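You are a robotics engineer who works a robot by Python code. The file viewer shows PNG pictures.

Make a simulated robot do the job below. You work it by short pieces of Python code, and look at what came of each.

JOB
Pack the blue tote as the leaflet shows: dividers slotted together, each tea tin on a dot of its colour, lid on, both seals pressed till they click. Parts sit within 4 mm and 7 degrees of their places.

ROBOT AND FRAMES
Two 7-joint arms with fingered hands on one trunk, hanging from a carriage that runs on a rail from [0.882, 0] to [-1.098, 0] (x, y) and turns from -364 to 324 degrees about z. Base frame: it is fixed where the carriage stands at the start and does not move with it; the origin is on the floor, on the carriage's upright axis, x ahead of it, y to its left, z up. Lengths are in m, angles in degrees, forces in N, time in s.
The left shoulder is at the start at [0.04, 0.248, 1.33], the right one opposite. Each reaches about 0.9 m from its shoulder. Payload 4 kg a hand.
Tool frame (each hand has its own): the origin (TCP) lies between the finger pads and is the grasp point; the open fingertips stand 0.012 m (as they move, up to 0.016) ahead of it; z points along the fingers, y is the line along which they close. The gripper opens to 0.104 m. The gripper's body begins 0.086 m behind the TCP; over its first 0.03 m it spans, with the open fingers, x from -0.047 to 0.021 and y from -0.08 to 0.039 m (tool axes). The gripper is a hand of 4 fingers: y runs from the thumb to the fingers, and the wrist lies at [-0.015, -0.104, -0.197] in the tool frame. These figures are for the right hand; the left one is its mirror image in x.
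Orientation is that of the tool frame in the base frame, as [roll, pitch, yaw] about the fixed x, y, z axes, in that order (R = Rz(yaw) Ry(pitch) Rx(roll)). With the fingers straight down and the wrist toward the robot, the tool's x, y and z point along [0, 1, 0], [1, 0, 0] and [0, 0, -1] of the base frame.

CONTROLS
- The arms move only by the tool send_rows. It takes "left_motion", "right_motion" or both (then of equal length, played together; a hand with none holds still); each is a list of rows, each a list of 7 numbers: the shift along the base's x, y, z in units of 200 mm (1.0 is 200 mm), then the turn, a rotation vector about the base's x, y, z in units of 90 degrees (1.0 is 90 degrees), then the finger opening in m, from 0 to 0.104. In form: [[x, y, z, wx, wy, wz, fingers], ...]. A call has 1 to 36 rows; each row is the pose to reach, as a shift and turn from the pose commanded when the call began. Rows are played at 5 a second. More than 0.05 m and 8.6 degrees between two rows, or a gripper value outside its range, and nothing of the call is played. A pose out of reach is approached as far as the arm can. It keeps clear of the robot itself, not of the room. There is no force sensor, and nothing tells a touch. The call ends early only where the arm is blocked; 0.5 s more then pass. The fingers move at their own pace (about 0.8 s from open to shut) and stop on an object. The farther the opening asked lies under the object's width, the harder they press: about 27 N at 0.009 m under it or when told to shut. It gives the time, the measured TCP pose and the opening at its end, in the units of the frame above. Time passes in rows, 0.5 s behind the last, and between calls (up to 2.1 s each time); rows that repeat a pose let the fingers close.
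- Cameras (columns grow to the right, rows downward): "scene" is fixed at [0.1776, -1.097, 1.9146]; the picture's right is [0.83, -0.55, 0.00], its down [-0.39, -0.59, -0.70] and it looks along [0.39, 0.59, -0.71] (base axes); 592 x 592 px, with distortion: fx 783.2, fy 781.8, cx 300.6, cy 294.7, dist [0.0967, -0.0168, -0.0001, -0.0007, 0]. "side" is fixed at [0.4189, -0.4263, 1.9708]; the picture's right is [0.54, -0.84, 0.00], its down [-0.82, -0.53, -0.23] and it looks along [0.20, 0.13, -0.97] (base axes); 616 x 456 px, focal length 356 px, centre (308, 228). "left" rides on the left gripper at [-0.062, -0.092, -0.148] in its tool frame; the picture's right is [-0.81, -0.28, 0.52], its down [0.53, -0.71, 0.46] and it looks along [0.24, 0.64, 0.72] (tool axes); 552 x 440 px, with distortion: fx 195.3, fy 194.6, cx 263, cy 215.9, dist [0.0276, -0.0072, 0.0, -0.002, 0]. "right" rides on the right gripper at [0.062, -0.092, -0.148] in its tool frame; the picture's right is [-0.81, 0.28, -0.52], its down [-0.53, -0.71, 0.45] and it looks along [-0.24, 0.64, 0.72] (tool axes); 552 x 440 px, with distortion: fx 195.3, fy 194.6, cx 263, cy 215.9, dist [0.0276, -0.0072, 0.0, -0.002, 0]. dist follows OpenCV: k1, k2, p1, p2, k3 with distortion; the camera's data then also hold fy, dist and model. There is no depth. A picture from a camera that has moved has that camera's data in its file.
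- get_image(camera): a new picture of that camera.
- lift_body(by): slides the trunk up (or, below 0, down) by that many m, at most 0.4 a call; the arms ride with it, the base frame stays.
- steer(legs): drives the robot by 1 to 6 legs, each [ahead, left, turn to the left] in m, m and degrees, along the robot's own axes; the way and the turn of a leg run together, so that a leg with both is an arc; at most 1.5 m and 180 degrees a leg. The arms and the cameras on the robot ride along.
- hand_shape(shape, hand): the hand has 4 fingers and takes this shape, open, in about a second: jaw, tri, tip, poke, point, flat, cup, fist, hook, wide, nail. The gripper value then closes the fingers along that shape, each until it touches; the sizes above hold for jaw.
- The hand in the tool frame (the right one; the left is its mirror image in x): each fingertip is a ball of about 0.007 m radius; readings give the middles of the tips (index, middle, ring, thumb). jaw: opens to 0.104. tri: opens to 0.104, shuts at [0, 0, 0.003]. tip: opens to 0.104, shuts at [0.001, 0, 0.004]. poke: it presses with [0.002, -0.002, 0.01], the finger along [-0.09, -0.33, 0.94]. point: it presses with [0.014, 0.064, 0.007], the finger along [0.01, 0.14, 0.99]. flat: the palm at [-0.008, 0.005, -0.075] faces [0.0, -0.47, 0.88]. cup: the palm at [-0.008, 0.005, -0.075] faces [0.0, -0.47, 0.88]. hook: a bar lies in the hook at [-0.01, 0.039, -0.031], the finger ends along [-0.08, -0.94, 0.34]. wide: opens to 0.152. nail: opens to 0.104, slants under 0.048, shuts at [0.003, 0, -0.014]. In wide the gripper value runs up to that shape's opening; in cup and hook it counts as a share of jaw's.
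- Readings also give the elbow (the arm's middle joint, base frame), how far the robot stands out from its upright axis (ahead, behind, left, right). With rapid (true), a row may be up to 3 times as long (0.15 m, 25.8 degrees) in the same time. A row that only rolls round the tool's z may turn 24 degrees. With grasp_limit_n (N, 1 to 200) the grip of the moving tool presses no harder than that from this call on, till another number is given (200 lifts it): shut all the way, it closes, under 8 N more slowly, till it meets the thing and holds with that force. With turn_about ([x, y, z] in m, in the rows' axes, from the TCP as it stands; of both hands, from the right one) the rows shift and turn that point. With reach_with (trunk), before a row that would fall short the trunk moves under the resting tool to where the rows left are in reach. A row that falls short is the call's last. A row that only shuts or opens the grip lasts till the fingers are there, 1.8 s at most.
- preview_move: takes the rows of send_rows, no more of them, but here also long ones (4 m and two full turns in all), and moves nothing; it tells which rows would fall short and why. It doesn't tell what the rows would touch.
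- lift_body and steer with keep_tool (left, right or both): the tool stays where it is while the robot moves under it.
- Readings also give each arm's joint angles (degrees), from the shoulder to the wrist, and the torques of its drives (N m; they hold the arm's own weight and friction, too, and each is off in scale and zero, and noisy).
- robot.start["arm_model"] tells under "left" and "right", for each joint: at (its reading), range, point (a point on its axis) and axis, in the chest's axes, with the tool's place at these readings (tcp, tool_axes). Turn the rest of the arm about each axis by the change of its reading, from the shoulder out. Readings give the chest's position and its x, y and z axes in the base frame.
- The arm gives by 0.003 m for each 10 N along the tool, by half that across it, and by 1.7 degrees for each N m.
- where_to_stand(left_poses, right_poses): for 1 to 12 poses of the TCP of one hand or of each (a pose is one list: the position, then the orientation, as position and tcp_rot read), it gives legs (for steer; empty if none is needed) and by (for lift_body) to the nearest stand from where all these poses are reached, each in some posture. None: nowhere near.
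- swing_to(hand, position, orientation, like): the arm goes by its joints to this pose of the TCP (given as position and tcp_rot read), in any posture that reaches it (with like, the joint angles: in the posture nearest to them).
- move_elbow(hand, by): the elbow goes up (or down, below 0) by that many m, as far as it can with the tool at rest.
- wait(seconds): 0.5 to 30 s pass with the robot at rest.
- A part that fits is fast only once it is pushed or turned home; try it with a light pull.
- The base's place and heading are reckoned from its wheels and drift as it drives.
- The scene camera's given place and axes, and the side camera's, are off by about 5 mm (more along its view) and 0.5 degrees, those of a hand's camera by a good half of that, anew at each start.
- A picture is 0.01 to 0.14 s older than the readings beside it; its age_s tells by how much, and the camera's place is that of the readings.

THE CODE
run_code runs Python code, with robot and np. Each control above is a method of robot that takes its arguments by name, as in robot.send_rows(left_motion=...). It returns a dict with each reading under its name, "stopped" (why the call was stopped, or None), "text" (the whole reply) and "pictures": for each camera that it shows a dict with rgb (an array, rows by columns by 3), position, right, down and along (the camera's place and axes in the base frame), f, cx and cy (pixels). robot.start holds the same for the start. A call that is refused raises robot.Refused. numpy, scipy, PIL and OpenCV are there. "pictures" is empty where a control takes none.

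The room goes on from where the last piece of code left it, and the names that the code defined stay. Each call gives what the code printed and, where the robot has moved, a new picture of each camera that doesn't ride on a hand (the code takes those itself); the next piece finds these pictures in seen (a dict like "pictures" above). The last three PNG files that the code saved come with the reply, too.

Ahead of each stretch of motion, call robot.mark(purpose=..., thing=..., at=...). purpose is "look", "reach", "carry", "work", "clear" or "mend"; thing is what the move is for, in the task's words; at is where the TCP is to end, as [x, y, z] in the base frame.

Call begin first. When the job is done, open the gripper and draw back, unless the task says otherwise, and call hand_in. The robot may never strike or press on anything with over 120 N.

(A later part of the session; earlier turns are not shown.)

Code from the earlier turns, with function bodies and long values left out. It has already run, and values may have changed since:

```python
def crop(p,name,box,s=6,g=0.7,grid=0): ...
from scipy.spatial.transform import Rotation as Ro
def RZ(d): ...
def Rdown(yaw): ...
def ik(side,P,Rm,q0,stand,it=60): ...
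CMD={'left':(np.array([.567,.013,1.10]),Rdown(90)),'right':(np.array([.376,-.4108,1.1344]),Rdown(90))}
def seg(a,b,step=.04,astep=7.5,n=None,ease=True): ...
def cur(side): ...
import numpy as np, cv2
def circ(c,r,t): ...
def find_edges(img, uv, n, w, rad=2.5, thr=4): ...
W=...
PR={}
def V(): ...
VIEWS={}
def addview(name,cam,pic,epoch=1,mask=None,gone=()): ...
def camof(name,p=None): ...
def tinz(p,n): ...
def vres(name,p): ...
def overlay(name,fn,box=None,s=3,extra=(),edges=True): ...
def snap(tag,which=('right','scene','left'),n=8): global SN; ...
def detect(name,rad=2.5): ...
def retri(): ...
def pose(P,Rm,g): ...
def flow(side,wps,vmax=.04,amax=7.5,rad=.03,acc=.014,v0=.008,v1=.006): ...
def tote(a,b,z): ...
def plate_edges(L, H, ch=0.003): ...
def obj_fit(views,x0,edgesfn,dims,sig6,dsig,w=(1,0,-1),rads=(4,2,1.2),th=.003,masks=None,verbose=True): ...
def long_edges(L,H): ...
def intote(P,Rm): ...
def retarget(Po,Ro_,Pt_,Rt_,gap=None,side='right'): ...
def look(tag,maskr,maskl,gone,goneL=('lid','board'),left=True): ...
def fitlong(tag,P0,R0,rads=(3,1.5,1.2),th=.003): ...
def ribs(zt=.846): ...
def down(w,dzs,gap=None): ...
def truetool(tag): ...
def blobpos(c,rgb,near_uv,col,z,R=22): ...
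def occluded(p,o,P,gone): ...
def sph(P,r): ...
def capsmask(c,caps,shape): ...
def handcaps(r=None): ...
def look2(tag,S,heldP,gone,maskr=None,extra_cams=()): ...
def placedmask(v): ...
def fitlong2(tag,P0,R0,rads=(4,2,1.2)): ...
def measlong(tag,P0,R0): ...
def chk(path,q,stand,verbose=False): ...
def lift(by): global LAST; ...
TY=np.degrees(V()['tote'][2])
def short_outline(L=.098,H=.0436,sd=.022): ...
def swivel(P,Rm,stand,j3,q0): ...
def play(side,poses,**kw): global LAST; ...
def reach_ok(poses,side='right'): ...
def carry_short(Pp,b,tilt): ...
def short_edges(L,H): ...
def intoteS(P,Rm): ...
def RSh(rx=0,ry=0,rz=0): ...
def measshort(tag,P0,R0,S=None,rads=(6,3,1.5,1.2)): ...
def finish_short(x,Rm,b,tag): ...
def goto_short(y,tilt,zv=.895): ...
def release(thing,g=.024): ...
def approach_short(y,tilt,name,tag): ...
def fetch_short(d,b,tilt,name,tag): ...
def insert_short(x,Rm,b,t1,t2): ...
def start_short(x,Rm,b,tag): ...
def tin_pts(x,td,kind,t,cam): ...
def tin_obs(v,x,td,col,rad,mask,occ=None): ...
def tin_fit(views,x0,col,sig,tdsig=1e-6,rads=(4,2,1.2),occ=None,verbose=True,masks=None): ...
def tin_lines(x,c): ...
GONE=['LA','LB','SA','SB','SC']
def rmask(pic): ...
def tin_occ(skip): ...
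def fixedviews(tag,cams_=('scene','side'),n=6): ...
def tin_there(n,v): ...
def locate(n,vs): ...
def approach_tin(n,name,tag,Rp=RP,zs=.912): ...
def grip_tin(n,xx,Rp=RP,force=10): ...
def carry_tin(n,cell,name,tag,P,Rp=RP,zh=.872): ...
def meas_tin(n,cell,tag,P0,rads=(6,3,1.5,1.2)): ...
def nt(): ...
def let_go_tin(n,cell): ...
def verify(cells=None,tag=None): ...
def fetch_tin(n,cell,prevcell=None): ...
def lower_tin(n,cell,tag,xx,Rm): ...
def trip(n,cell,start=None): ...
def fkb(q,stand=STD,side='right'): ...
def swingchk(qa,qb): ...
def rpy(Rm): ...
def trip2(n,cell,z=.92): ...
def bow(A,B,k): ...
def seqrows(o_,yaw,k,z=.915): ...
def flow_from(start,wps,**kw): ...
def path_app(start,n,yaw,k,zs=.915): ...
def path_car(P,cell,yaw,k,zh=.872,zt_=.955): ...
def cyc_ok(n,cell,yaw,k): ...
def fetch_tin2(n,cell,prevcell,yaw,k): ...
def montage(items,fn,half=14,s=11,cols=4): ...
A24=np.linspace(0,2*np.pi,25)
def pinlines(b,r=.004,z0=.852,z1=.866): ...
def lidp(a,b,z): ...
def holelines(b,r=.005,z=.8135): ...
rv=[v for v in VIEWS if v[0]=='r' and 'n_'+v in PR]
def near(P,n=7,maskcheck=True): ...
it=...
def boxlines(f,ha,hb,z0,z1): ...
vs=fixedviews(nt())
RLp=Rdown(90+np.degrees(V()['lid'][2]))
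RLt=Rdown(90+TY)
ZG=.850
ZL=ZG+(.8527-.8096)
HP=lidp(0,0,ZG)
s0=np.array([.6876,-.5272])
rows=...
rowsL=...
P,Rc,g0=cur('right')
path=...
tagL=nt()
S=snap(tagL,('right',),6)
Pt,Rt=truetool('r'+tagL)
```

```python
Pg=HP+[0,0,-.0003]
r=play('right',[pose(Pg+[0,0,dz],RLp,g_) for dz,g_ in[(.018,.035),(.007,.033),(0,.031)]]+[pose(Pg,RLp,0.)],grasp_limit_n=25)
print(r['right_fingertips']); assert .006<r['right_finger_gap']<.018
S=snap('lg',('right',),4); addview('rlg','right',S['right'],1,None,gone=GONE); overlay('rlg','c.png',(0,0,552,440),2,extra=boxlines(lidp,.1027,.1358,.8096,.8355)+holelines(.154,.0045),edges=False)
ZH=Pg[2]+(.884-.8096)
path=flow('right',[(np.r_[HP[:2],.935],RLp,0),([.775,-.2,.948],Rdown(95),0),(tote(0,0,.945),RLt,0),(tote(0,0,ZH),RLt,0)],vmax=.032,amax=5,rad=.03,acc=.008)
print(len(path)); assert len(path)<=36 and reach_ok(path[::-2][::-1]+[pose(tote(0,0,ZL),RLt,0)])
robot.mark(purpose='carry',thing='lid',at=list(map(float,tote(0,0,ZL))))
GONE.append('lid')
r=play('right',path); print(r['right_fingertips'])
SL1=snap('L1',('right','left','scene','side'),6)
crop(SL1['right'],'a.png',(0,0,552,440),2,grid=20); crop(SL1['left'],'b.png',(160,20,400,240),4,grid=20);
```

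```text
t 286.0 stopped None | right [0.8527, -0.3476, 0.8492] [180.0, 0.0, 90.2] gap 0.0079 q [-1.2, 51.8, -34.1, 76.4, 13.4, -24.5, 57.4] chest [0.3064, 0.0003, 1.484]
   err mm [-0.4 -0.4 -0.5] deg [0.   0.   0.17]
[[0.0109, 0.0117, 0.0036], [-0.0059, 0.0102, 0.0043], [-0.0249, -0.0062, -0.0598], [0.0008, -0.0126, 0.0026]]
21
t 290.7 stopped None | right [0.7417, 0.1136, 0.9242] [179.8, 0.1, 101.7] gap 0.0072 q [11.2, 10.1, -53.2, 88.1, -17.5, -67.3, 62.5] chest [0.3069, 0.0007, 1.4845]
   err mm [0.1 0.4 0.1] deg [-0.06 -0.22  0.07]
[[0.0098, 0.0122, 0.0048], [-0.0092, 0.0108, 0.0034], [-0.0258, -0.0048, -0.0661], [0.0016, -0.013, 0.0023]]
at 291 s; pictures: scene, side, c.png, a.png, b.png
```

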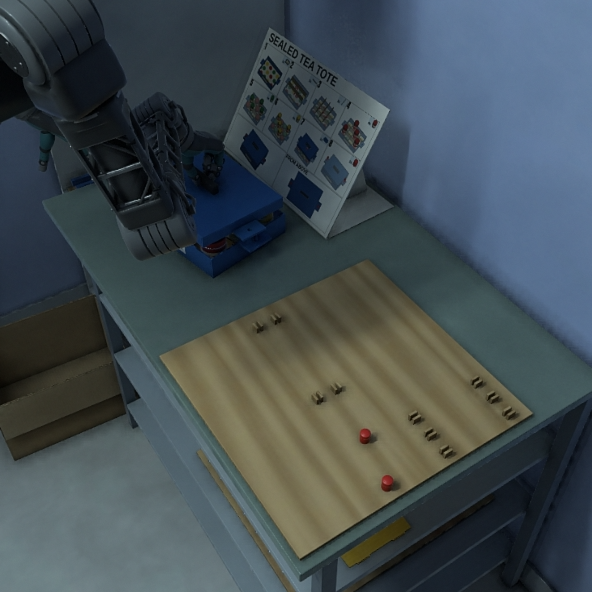

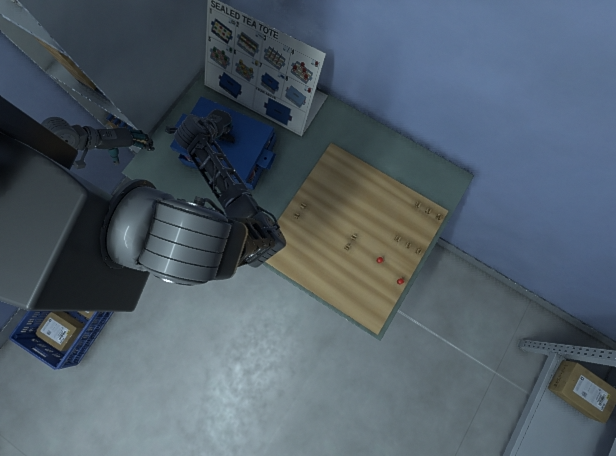

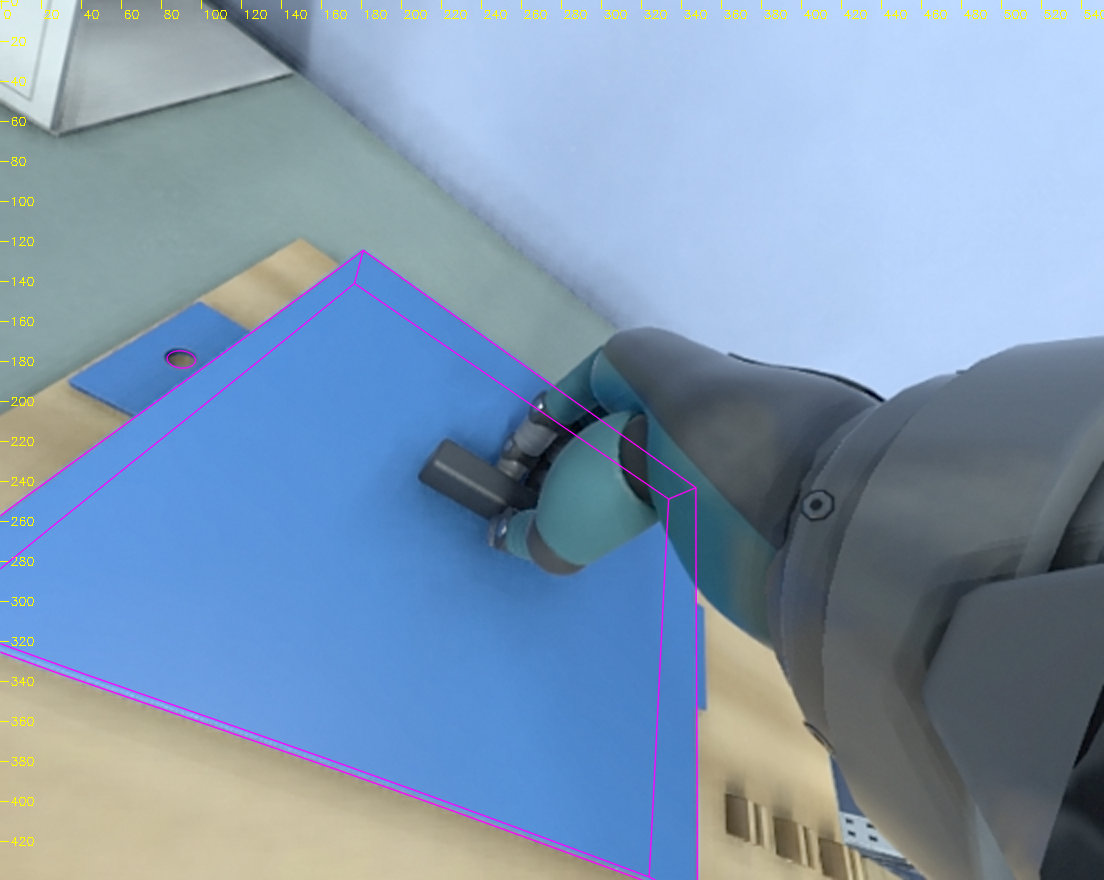

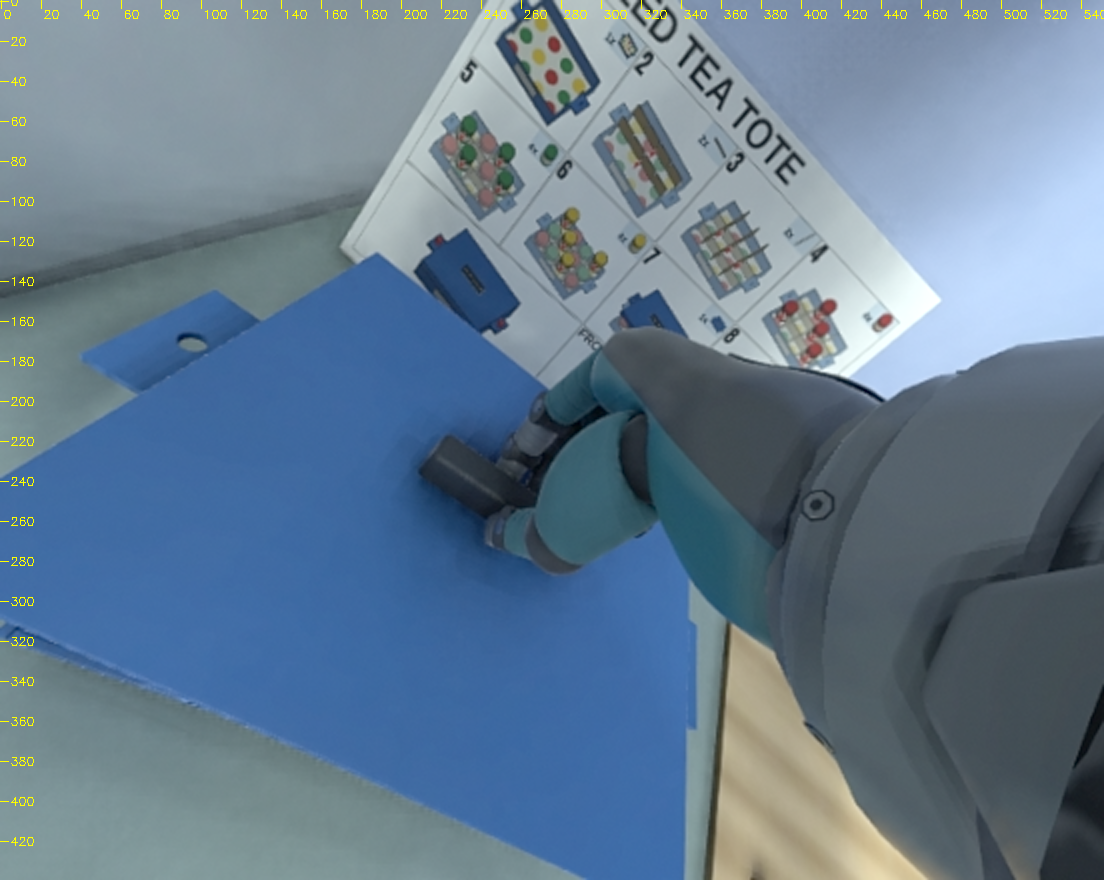

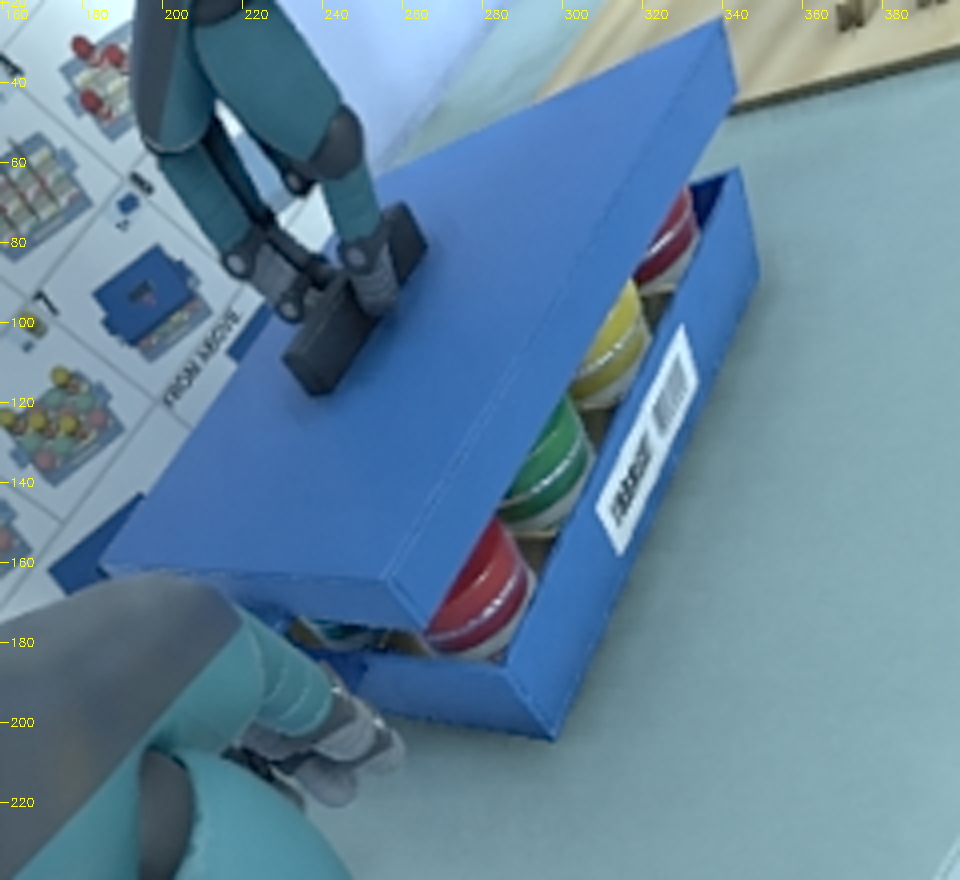

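```python
LDM=np.array([.1027,.1358,.0259,.030,.172,.0035,.154,.0045])  # half a, half b, height, ear half, ear end, ear thickness, hole b, hole r
def lid_curves(d):
    ha,hb,h,ew,ee,et,hbb,hr=d; C=[]
    for sa in (1,-1):
        C.append(('top',lambda t,sa=sa:np.c_[sa*ha+0*t,(2*t-1)*(hb-.004),h+0*t],np.array([sa,0,0.]),24))
        C.append(('bot',lambda t,sa=sa:np.c_[sa*ha+0*t,(2*t-1)*(hb-.004),0*t],np.array([sa,0,0.]),24))
    for sb in (1,-1):
        C.append(('top',lambda t,sb=sb:np.c_[(2*t-1)*(ha-.004),sb*hb+0*t,h+0*t],np.array([0,sb,0.]),20))
        for sa in (1,-1):
            C.append(('bot',lambda t,sb=sb,sa=sa:np.c_[sa*(ew+.006+t*(ha-ew-.01)),sb*hb+0*t,0*t],np.array([0,sb,0.]),7))
            C.append(('top',lambda t,sb=sb,sa=sa:np.c_[sa*ew+0*t,sb*(hb+.005+t*(ee-hb-.008)),et+0*t],np.array([sa,0,0.]),6))
            C.append(('bot',lambda t,sb=sb,sa=sa:np.c_[sa*ew+0*t,sb*(hb+.005+t*(ee-hb-.008)),0*t],np.array([sa,0,0.]),6))
        C.append(('top',lambda t,sb=sb:np.c_[(2*t-1)*(ew-.003),sb*ee+0*t,et+0*t],np.array([0,sb,0.]),10))
        C.append(('bot',lambda t,sb=sb:np.c_[(2*t-1)*(ew-.003),sb*ee+0*t,0*t],np.array([0,sb,0.]),10))
    return C
def rayblock(o,P,lo,hi):
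    d=P-o; d=np.where(abs(d)<1e-12,1e-12,d); t1=(np.array(lo)-o)/d; t2=(np.array(hi)-o)/d
    tn=np.minimum(t1,t2).max(1); tf=np.maximum(t1,t2).min(1); return (tn<tf)&(tf>0)&(tn<1)
def lid_fit(views,x0,sig,dsig=1e-6,rads=(4,2,1.2),verbose=True,behind=True):
    x=np.r_[x0,LDM]; m=x.copy(); s=np.r_[sig,np.ones(8)*dsig]; cs={v:camof(v) for v in views}
    def pts(x,k,t): return lid_curves(x[6:])[k][1](t)@Ro.from_rotvec(x[3:6]).as_matrix().T+x[:3]
    for rad in rads:
        obs=[]; Rm=Ro.from_rotvec(x[3:6]).as_matrix(); ha,hb,h=x[6:9]
        for v in views:
            c=cs[v]; cl=Rm.T@(c.t-x[:3]); Hh,Ww=VIEWS[v]['img'].shape[:2]
            for k,(kind,fn,nn,N) in enumerate(lid_curves(x[6:])):
                t=np.linspace(0,1,N); Pl=fn(t); fac=((cl-Pl)@nn)/np.linalg.norm(cl-Pl,axis=1)
                ok=(fac<-.02) if kind=='top' else (fac>.03)
                out=nn if kind=='top' else np.array([0,0,-1.])
                ok&=~rayblock(cl,Pl+out*.0015,(-ha,-hb,0),(ha,hb,h)); ok&=~rayblock(cl,Pl-out*.002+(nn*.0005 if kind=='bot' else [0,0,.0005]),(-ha,-hb,0),(ha,hb,h))
                P=pts(x,k,t); q=(P-c.t)@c.R; ok&=(q[:,2]>.03)&(np.hypot(q[:,0],q[:,1])<1.65*q[:,2])
                if ok.sum()<2: continue
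                t=t[ok]; P=P[ok]; uv=c.proj(P); tg=c.proj(pts(x,k,t+1e-3))-uv; n=np.stack([tg[:,1],-tg[:,0]],1); n/=np.linalg.norm(n,axis=1)[:,None]
                n*=np.sign(((c.proj(P+Rm@out*1e-4)-uv)*n).sum(1))[:,None]
                ok=(uv[:,0]>8)&(uv[:,0]<Ww-9)&(uv[:,1]>8)&(uv[:,1]<Hh-9)
                ui=np.clip(np.round(uv).astype(int),0,[Ww-1,Hh-1])
                if VIEWS[v].get('hand') is not None: ok&=~VIEWS[v]['hand'][ui[:,1],ui[:,0]]
                if ok.sum()<2: continue
                rr_=rad if VIEWS[v]['cam'] in('right','left') else max(1.2,rad*.6)
                e,kk,g=find_edges(VIEWS[v]['img'],uv[ok],n[ok],W['B'],rr_)
                if kk.sum()>=2:
                    eo=np.clip(np.round(e+2.5*n[ok]).astype(int),0,[Ww-1,Hh-1]); po=VIEWS[v]['C'].rgb[eo[:,1],eo[:,0]]
                    kk&=(po[:,2]-po[:,0])/po.sum(1)<.2
                if kk.sum()>=2:
                    kk&=g>.35*np.percentile(g[kk],80); obs.append((v,k,t[ok][kk],e[kk],n[ok][kk]))
        def rr(x):
            C=lid_curves(x[6:]); Rm=Ro.from_rotvec(x[3:6]).as_matrix()
            return np.concatenate([((cs[v].proj(C[k][1](t)@Rm.T+x[:3])-e)*n).sum(1)/(.45 if VIEWS[v]['cam']=='right' else .3) for v,k,t,e,n in obs])
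        for _ in range(6):
            r0=rr(x); J=np.stack([(rr(x+np.eye(len(x))[j]*1e-6)-r0)/1e-6 for j in range(len(x))],1); ww=1/(1+(r0/max(1,1.5*np.median(abs(r0))))**2)
            Hs=J.T@(J*ww[:,None])+np.diag(1/s**2); x=x-np.linalg.solve(Hs,J.T@(ww*r0)+(x-m)/s**2)
    if verbose:
        Rm=Ro.from_rotvec(x[3:6]).as_matrix()
        print('   edges',[(v,k,len(t),round(float(np.median(((cs[v].proj(pts(x,k,t))-e)*n).sum(1))),2)) for v,k,t,e,n in obs if len(t)])
        print('   sd',np.round(np.sqrt(np.diag(np.linalg.inv(Hs)))[:6]*1000,2),'dims',np.round(x[6:]*1000,1))
    return x
def lid_lines(x):
    Rm=Ro.from_rotvec(x[3:6]).as_matrix(); ha,hb,h,ew,ee,et,hbb,hr=x[6:]; f=lambda a,b,z:Rm@[a,b,z]+x[:3]
    L_=boxlines(f,ha,hb,0,h)
    for sb in (1,-1):
        L_.append(np.array([f(ew,sb*hb,et),f(ew,sb*ee,et),f(-ew,sb*ee,et),f(-ew,sb*hb,et)])); L_.append(np.array([f(hr*np.cos(a),sb*hbb+hr*np.sin(a),et) for a in A24]))
    return L_
def lid_report(x):
    Rm=Ro.from_rotvec(x[3:6]).as_matrix(); Rz_=RZ(TY).T; o=tote(0,0,.8527)
    print('   lid centre (a,b,z) mm',np.round(Rz_@(x[:3]-o)*1000,1),'rot deg (about a,b,z)',np.round(np.degrees(Ro.from_matrix(Rz_@Rm).as_rotvec()),2))
    for sb in (1,-1): print('   hole',sb,np.round(Rz_@(x[:3]+Rm@[0,sb*.154,0]-tote(0,sb*.154,.8527))*1000,1))
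x_=lid_fit(['r96','r17','r22','r54','r46','l92','sc92'],[*V()['lid'][:2],.8096,0,0,V()['lid'][2]],[.0003,.0003,.0001,1e-4,1e-4,.001],dsig=.002)
print(x_[:6])
```

```text
edges [('r96', 0, 12, -0.19), ('r96', 2, 20, 0.02), ('r96', 4, 12, -0.0), ('r96', 6, 5, -0.29), ('r96', 10, 4, 0.01), ('r96', 11, 10, -0.28), ('r96', 13, 8, -0.08), ('r96', 15, 2, -0.21), ('r96', 20, 10, -0.01), ('r17', 3, 24, 0.21), ('r17', 4, 19, 0.03), ('r17', 15, 6, 0.47), ('r17', 17, 7, -0.18), ('r17', 19, 6, -0.48), ('r22', 0, 2, 0.06), ('r22', 2, 16, 0.01), ('r22', 4, 20, 0.01), ('r22', 17, 7, -0.17), ('r22', 19, 6, 0.04), ('r22', 21, 6, 0.67), ('r54', 3, 10, -0.11), ('r54', 8, 7, 0.16), ('r54', 10, 4, -0.0), ('r46', 0, 4, 0.13), ('r46', 5, 6, -0.1), ('r46', 6, 6, 0.38), ('r46', 10, 5, -0.07), ('r46', 12, 10, -0.02), ('l92', 0, 12, 0.02), ('l92', 3, 7, -0.06), ('l92', 5, 6, 0.05), ('l92', 6, 3, 0.14), ('l92', 8, 7, -0.03), ('l92', 10, 6, 0.17), ('l92', 12, 10, 0.62), ('sc92', 0, 24, -0.01), ('sc92', 3, 24, -0.07), ('sc92', 4, 15, 0.02), ('sc92', 6, 3, 0.04), ('sc92', 10, 2, -0.12), ('sc92', 11, 10, 0.03), ('sc92', 14, 7, 0.07), ('sc92', 15, 6, 0.07), ('sc92', 17, 7, -0.11), ('sc92', 19, 6, -0.07), ('sc92', 21, 10, 0.14)]
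   sd [0.07 0.06 0.08 0.1  0.1  0.35] dims [102.7 135.7  25.9  29.3 169.    4.8 154.    4.5]
[ 0.8531 -0.3471  0.8096  0.     -0.     -0.    ]
at 291 s; pictures: none, as the robot has not moved
```

```python
LDM=x_[6:].copy()
def lidpts(x,m=.004):
    Rm=Ro.from_rotvec(x[3:6]).as_matrix()
    return np.array([Rm@[sa*(.1027+m),sb*(.1358+m),z]+x[:3] for sa in(1,-1) for sb in(1,-1) for z in(-m,.026+m)]+[Rm@[sa*.033,sb*.174,0]+x[:3] for sa in(1,-1) for sb in(1,-1)])
def meas_lid(tag,S,x0,rads=(12,6,3,1.5,1.2),sig=[.004]*3+[.05]*3):
    look2(tag,S,lidpts(x0),GONE,maskr=rmask(S['right']),extra_cams=('scene','side'))
    vs=['r'+tag,'l'+tag,'sc'+tag,'sd'+tag]
    x=lid_fit(vs[:2],x0[:6],sig,rads=rads[:2],verbose=False)
    x=lid_fit(vs,x[:6],sig,rads=rads[2:]); lid_report(x)
    overlay('r'+tag,'a.png',(0,100,400,440),3,extra=lid_lines(x)+pinlines(.154,z1=.87),edges=False); overlay('l'+tag,'b.png',(160,20,400,240),4,extra=lid_lines(x),edges=False)
    overlay('sc'+tag,'c.png',(150,140,310,290),6,extra=lid_lines(x)+pinlines(-.154,z1=.87),edges=False)
    return x
xL=meas_lid('L1',SL1,np.r_[tote(0,0,.884),0,0,np.radians(TY-4)])
```

```text
{'lL1': (54, 0.07)}
{'rL1': [0.0, 0.0, 0.0, 0.0, 0.0, 0.0], 'lL1': [-1.5, 0.3, 0.3, -0.1, -0.9, -0.2]}
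   edges [('rL1', 0, 8, 0.03), ('rL1', 4, 12, 0.32), ('rL1', 6, 4, -0.32), ('rL1', 10, 4, -0.09), ('rL1', 11, 10, -0.24), ('rL1', 13, 7, -0.1), ('rL1', 15, 2, -0.08), ('rL1', 20, 10, 0.04), ('lL1', 0, 9, 0.06), ('lL1', 3, 23, -0.11), ('lL1', 13, 18, -0.01), ('scL1', 0, 15, 0.02), ('scL1', 14, 3, 0.15), ('scL1', 17, 7, -0.08), ('scL1', 19, 2, -0.14), ('sdL1', 0, 23, -0.1), ('sdL1', 4, 6, 0.03), ('sdL1', 17, 4, 0.62)]
   sd [0.12 0.12 0.09 0.92 0.89 0.84] dims [102.7 135.7  25.9  29.3 169.    4.8 154.    4.5]
   lid centre (a,b,z) mm [-1.6  2.  31.9] rot deg (about a,b,z) [ 1.36  1.86 -3.39]
   hole 1 [ 7.5  1.7 35.4]
   hole -1 [-10.8   2.3  28.4]
at 291 s; pictures: a.png, b.png, c.png
```

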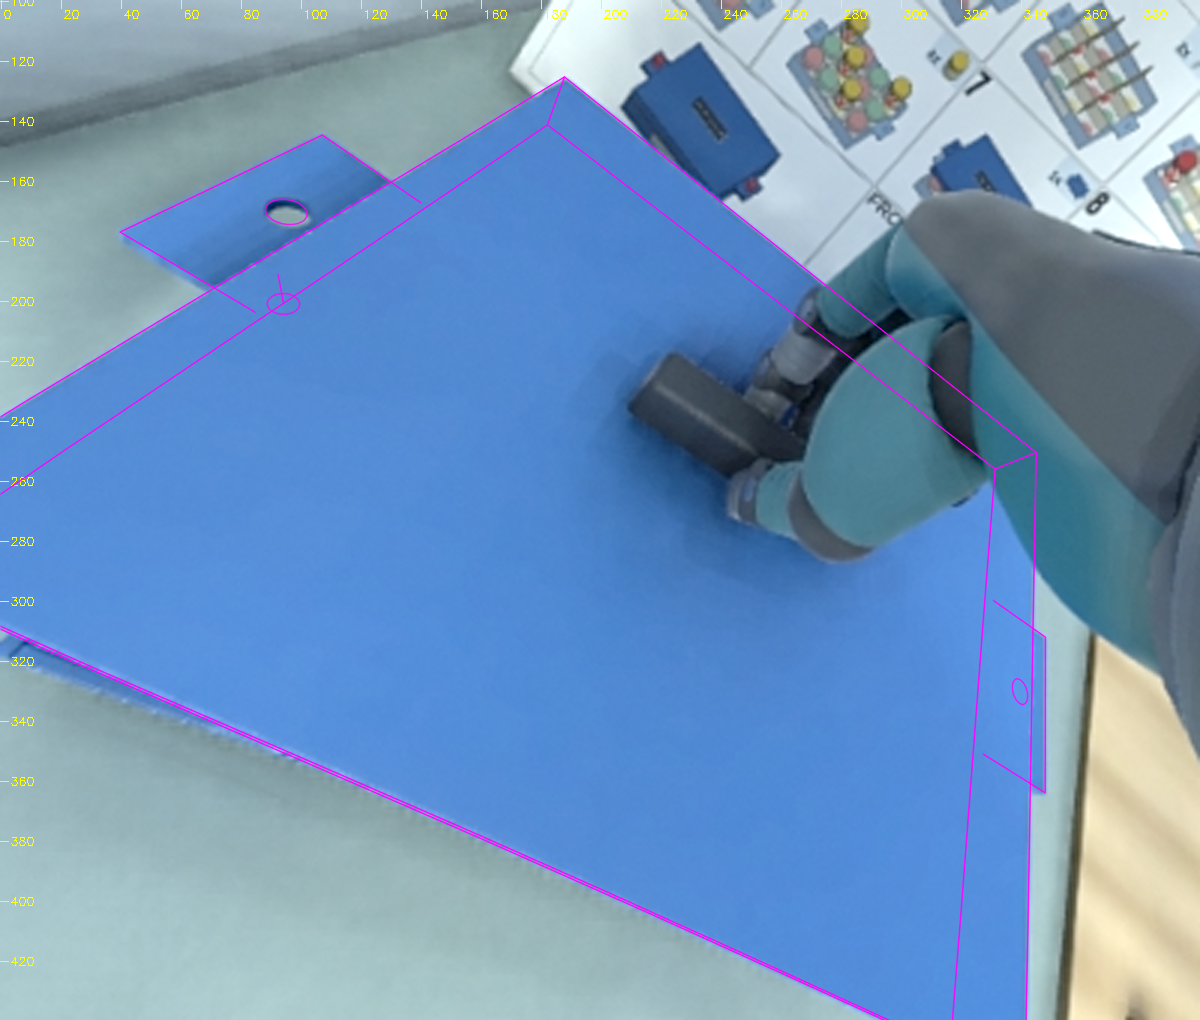

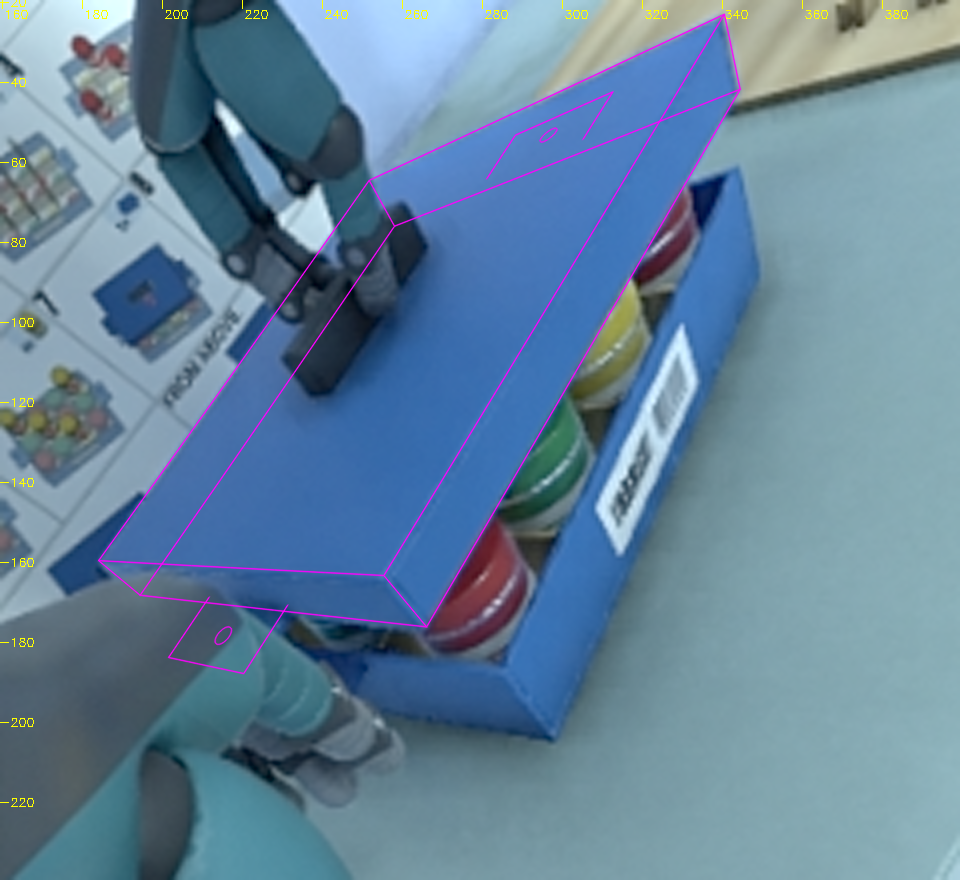

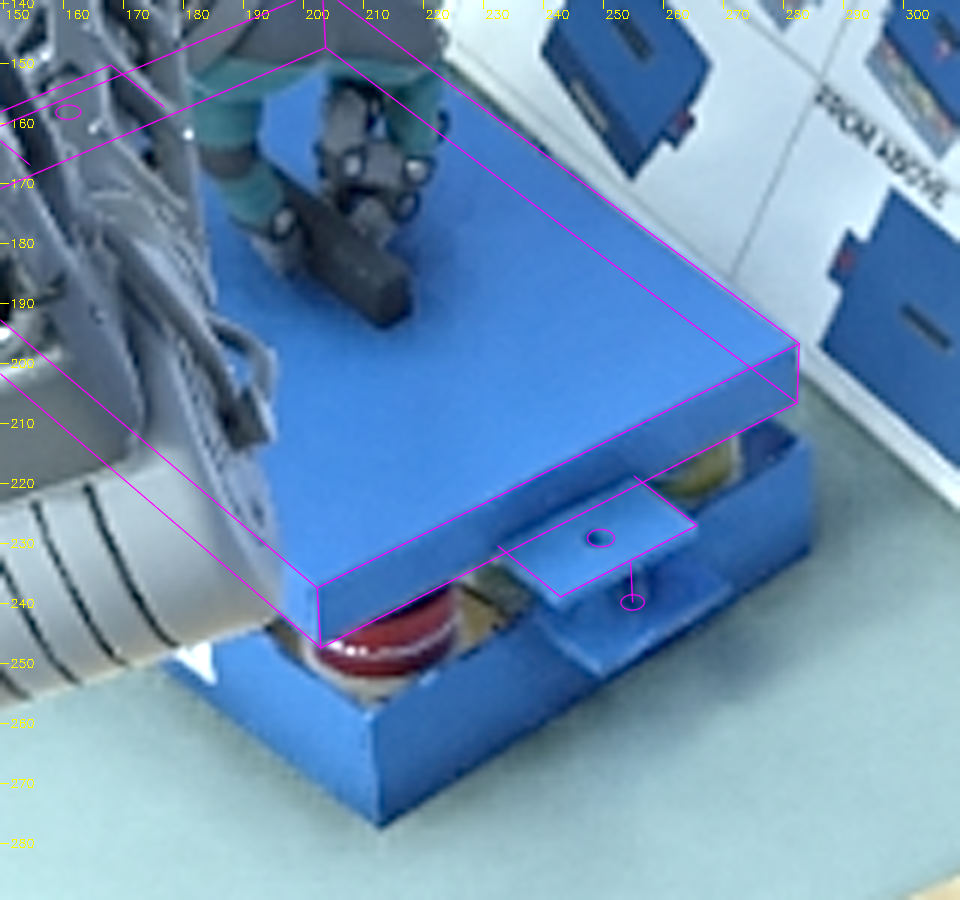

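```python
def lid_to(x,dz,da=0,db=0):
    return retarget(x[:3],Ro.from_rotvec(x[3:6]).as_matrix(),tote(da,db,.8527+dz),RZ(TY))
w=lid_to(xL,.0235)
path=[seg(cur('right'),w,n=100)[i] for i in (14,40,68,89,99)]
play('right',path)
SL2=snap('L2',('right','left','scene','side'),6)
xL=meas_lid('L2',SL2,np.r_[tote(0,0,.8762),0,0,np.radians(TY)],rads=(6,4,2.5,1.5,1.2))
```

```text
t 292.0 stopped None | right [0.7416, 0.113, 0.9162] [178.1, 1.6, 105.0] gap 0.0073 q [11.3, 11.0, -54.7, 87.0, -19.1, -64.4, 61.7] chest [0.3069, 0.0006, 1.4844]
   err mm [-0.6  0.7  0.4] deg [-0.16 -0.13 -0.  ]
{'lL2': (56, 0.1)}
{'rL2': [0.0, 0.0, 0.0, 0.0, 0.0, 0.0], 'lL2': [-1.5, 0.3, 0.2, -0.1, -0.9, -0.3]}
   edges [('rL2', 0, 11, -0.12), ('rL2', 2, 13, 0.13), ('rL2', 4, 12, 0.05), ('rL2', 6, 4, -0.2), ('rL2', 10, 2, -0.35), ('rL2', 11, 10, -0.38), ('rL2', 13, 7, -0.36), ('rL2', 20, 10, -0.17), ('lL2', 0, 8, 0.18), ('lL2', 3, 21, -0.27), ('lL2', 8, 2, -1.07), ('lL2', 13, 17, 0.03), ('scL2', 0, 14, 0.13), ('scL2', 3, 2, -0.43), ('scL2', 14, 4, 0.1), ('scL2', 15, 3, 0.07), ('scL2', 17, 3, -0.16), ('sdL2', 0, 21, 0.03), ('sdL2', 4, 6, -0.12), ('sdL2', 15, 2, -0.14), ('sdL2', 21, 6, -0.29)]
   sd [0.06 0.11 0.08 0.9  1.09 0.76] dims [102.7 135.7  25.9  29.3 169.    4.8 154.    4.5]
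   lid centre (a,b,z) mm [ 0.1 -1.  22.7] rot deg (about a,b,z) [-0.21 -0.    1.53]
   hole 1 [-4.  -1.  22.1]
   hole -1 [ 4.2 -0.9 23.2]
at 292 s; pictures: scene, side, a.png, b.png, c.png
```

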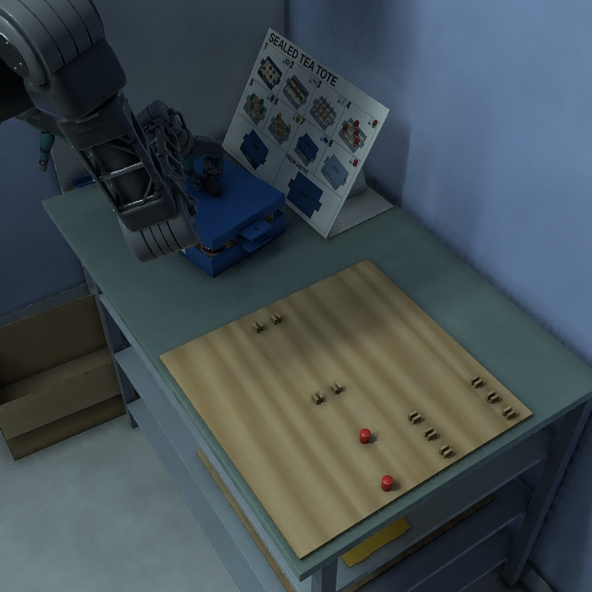

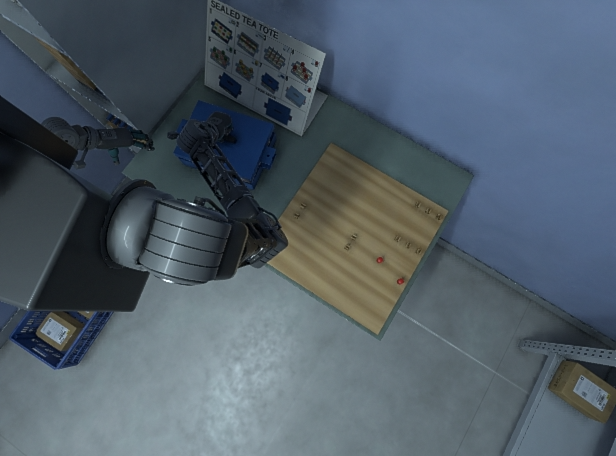

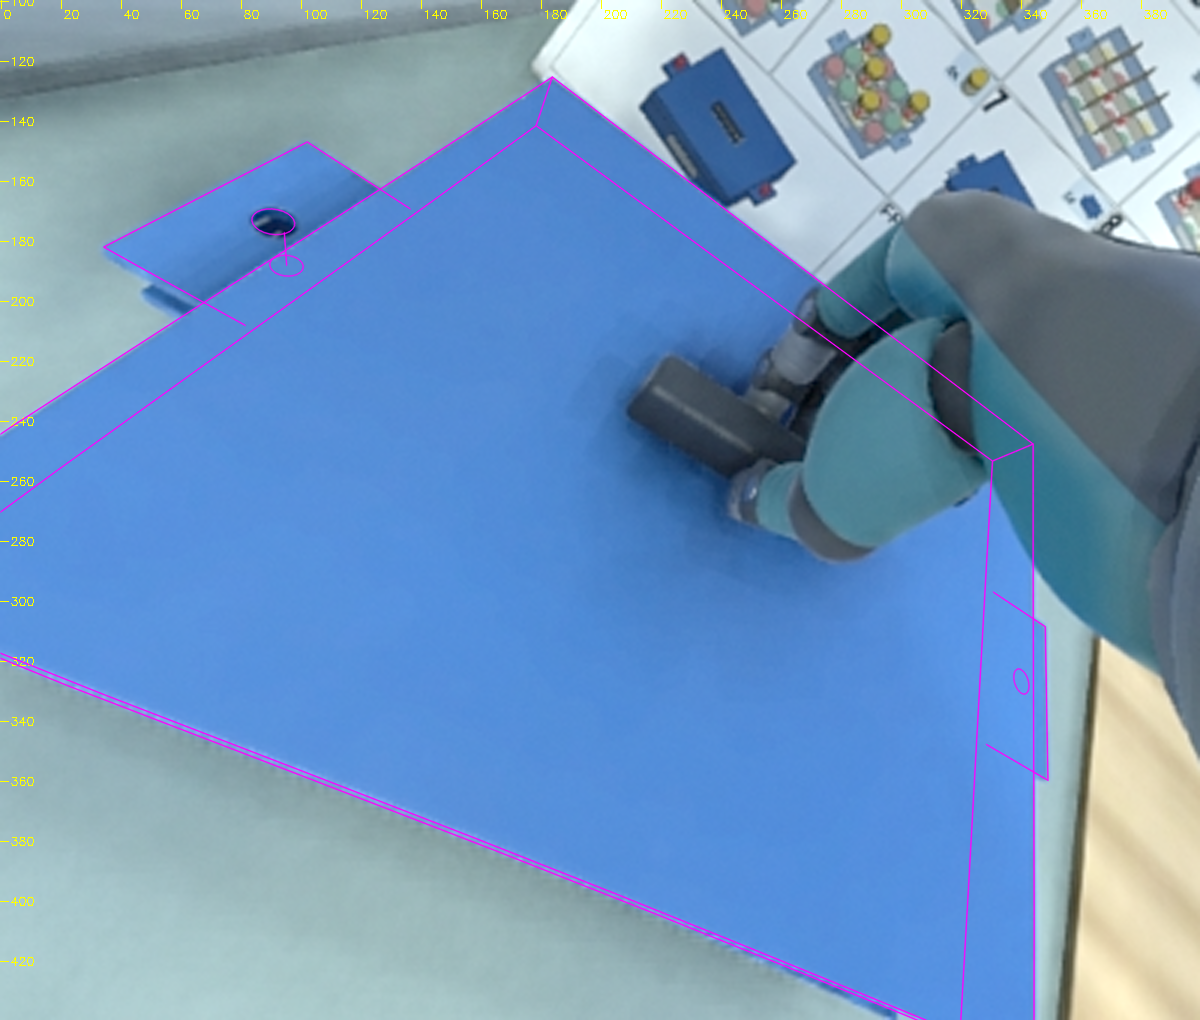

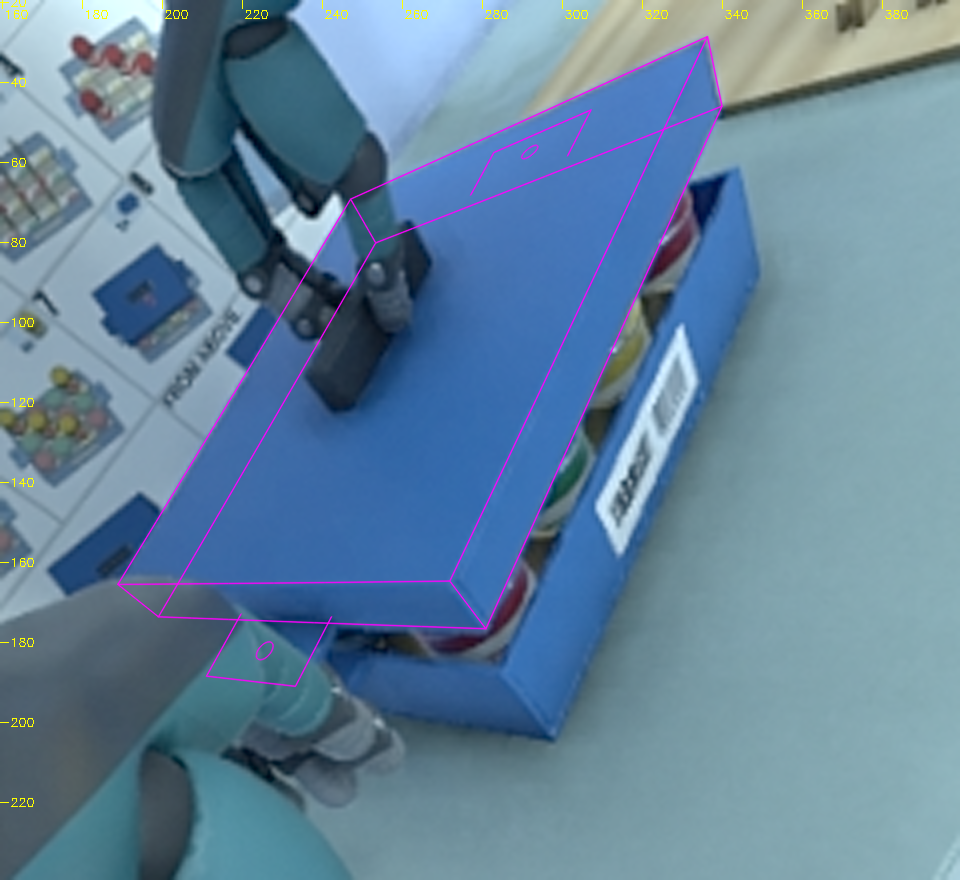

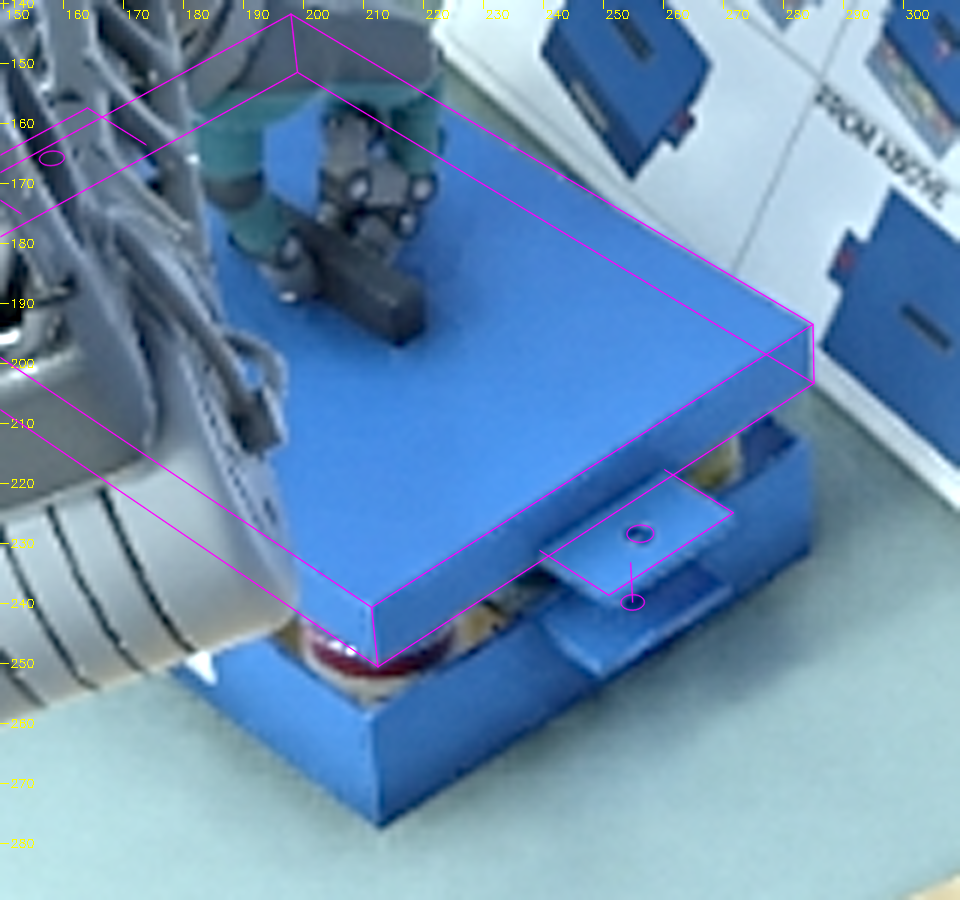

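```python
for k_ in range(2):
    tg='L3'+str(k_); S=snap(tg,('right','left','scene','side'),4)
    look2(tg,S,lidpts(xL),GONE,maskr=rmask(S['right']),extra_cams=('scene','side'))
    x2=lid_fit(['r'+tg,'l'+tg,'sc'+tg,'sd'+tg],xL[:6],[.004]*3+[.05]*3,rads=(8,4,2.5,1.5,1.2),verbose=False); lid_report(x2)
print(S['right'].keys())
```

```text
{'lL30': (57, 0.08)}
{'rL30': [0.0, 0.0, 0.0, 0.0, 0.0, 0.0], 'lL30': [-1.5, 0.3, 0.2, -0.1, -0.9, -0.3]}
   lid centre (a,b,z) mm [ 0.1 -1.  22.7] rot deg (about a,b,z) [-0.21  0.    1.53]
   hole 1 [-4.  -1.1 22.1]
   hole -1 [ 4.2 -0.9 23.2]
{'lL31': (57, 0.09)}
{'rL31': [0.0, 0.0, 0.0, 0.0, 0.0, 0.0], 'lL31': [-1.5, 0.3, 0.2, -0.1, -0.9, -0.3]}
   lid centre (a,b,z) mm [ 0.1 -1.  22.7] rot deg (about a,b,z) [-0.2  -0.01  1.54]
   hole 1 [-4.  -1.1 22.1]
   hole -1 [ 4.3 -0.9 23.2]
dict_keys(['position', 'right', 'down', 'along', 'f', 'cx', 'cy', 'fy', 'dist', 'model', 'age_s', 'rgb'])
at 292 s; pictures: none, as the robot has not moved
```

```python
w=lid_to(xL,.0195)
ease=lambda n:[int(round((.5-.5*np.cos(np.pi*(i+1)/n))*1000))-1 for i in range(n)]
sg=seg(cur('right'),w,n=1000); path=[sg[i] for i in ease(8)]
play('right',path)
SL4=snap('L4',('right','left','scene','side'),6)
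xL=meas_lid('L4',SL4,np.r_[tote(0,0,.8722),0,0,np.radians(TY)],rads=(6,4,2.5,1.5,1.2))
```

```text
t 293.7 stopped None | right [0.7415, 0.1133, 0.9118] [178.3, 1.4, 103.6] gap 0.0073 q [11.2, 10.3, -54.4, 86.1, -19.7, -64.6, 62.8] chest [0.3069, 0.0006, 1.4845]
   err mm [-0.5  0.2 -0.8] deg [-0.22  0.07  0.12]
{'lL4': (59, 0.08)}
{'rL4': [0.0, 0.0, 0.0, 0.0, 0.0, 0.0], 'lL4': [-1.5, 0.3, 0.2, -0.1, -0.9, -0.2]}
   edges [('rL4', 0, 11, 0.13), ('rL4', 2, 12, -0.02), ('rL4', 4, 11, 0.24), ('rL4', 6, 5, -0.14), ('rL4', 10, 4, -0.23), ('rL4', 11, 10, -0.35), ('rL4', 13, 6, 0.28), ('rL4', 20, 10, 0.44), ('lL4', 0, 8, 0.03), ('lL4', 3, 22, -0.02), ('lL4', 8, 5, -0.04), ('lL4', 13, 16, -0.41), ('scL4', 0, 14, -0.05), ('scL4', 3, 3, -0.09), ('scL4', 14, 3, -0.68), ('scL4', 15, 2, -0.08), ('scL4', 17, 2, -0.82), ('sdL4', 0, 22, -0.08), ('sdL4', 4, 6, 0.72), ('sdL4', 15, 2, -0.24), ('sdL4', 21, 5, -0.73)]
   sd [0.06 0.09 0.08 0.79 1.   0.66] dims [102.7 135.7  25.9  29.3 169.    4.8 154.    4.5]
   lid centre (a,b,z) mm [-0.7  1.4 19.9] rot deg (about a,b,z) [0.39 1.02 4.06]
   hole 1 [-11.6   1.   21.1]
   hole -1 [10.2  1.7 18.7]
at 294 s; pictures: scene, side, a.png, b.png, c.png
```

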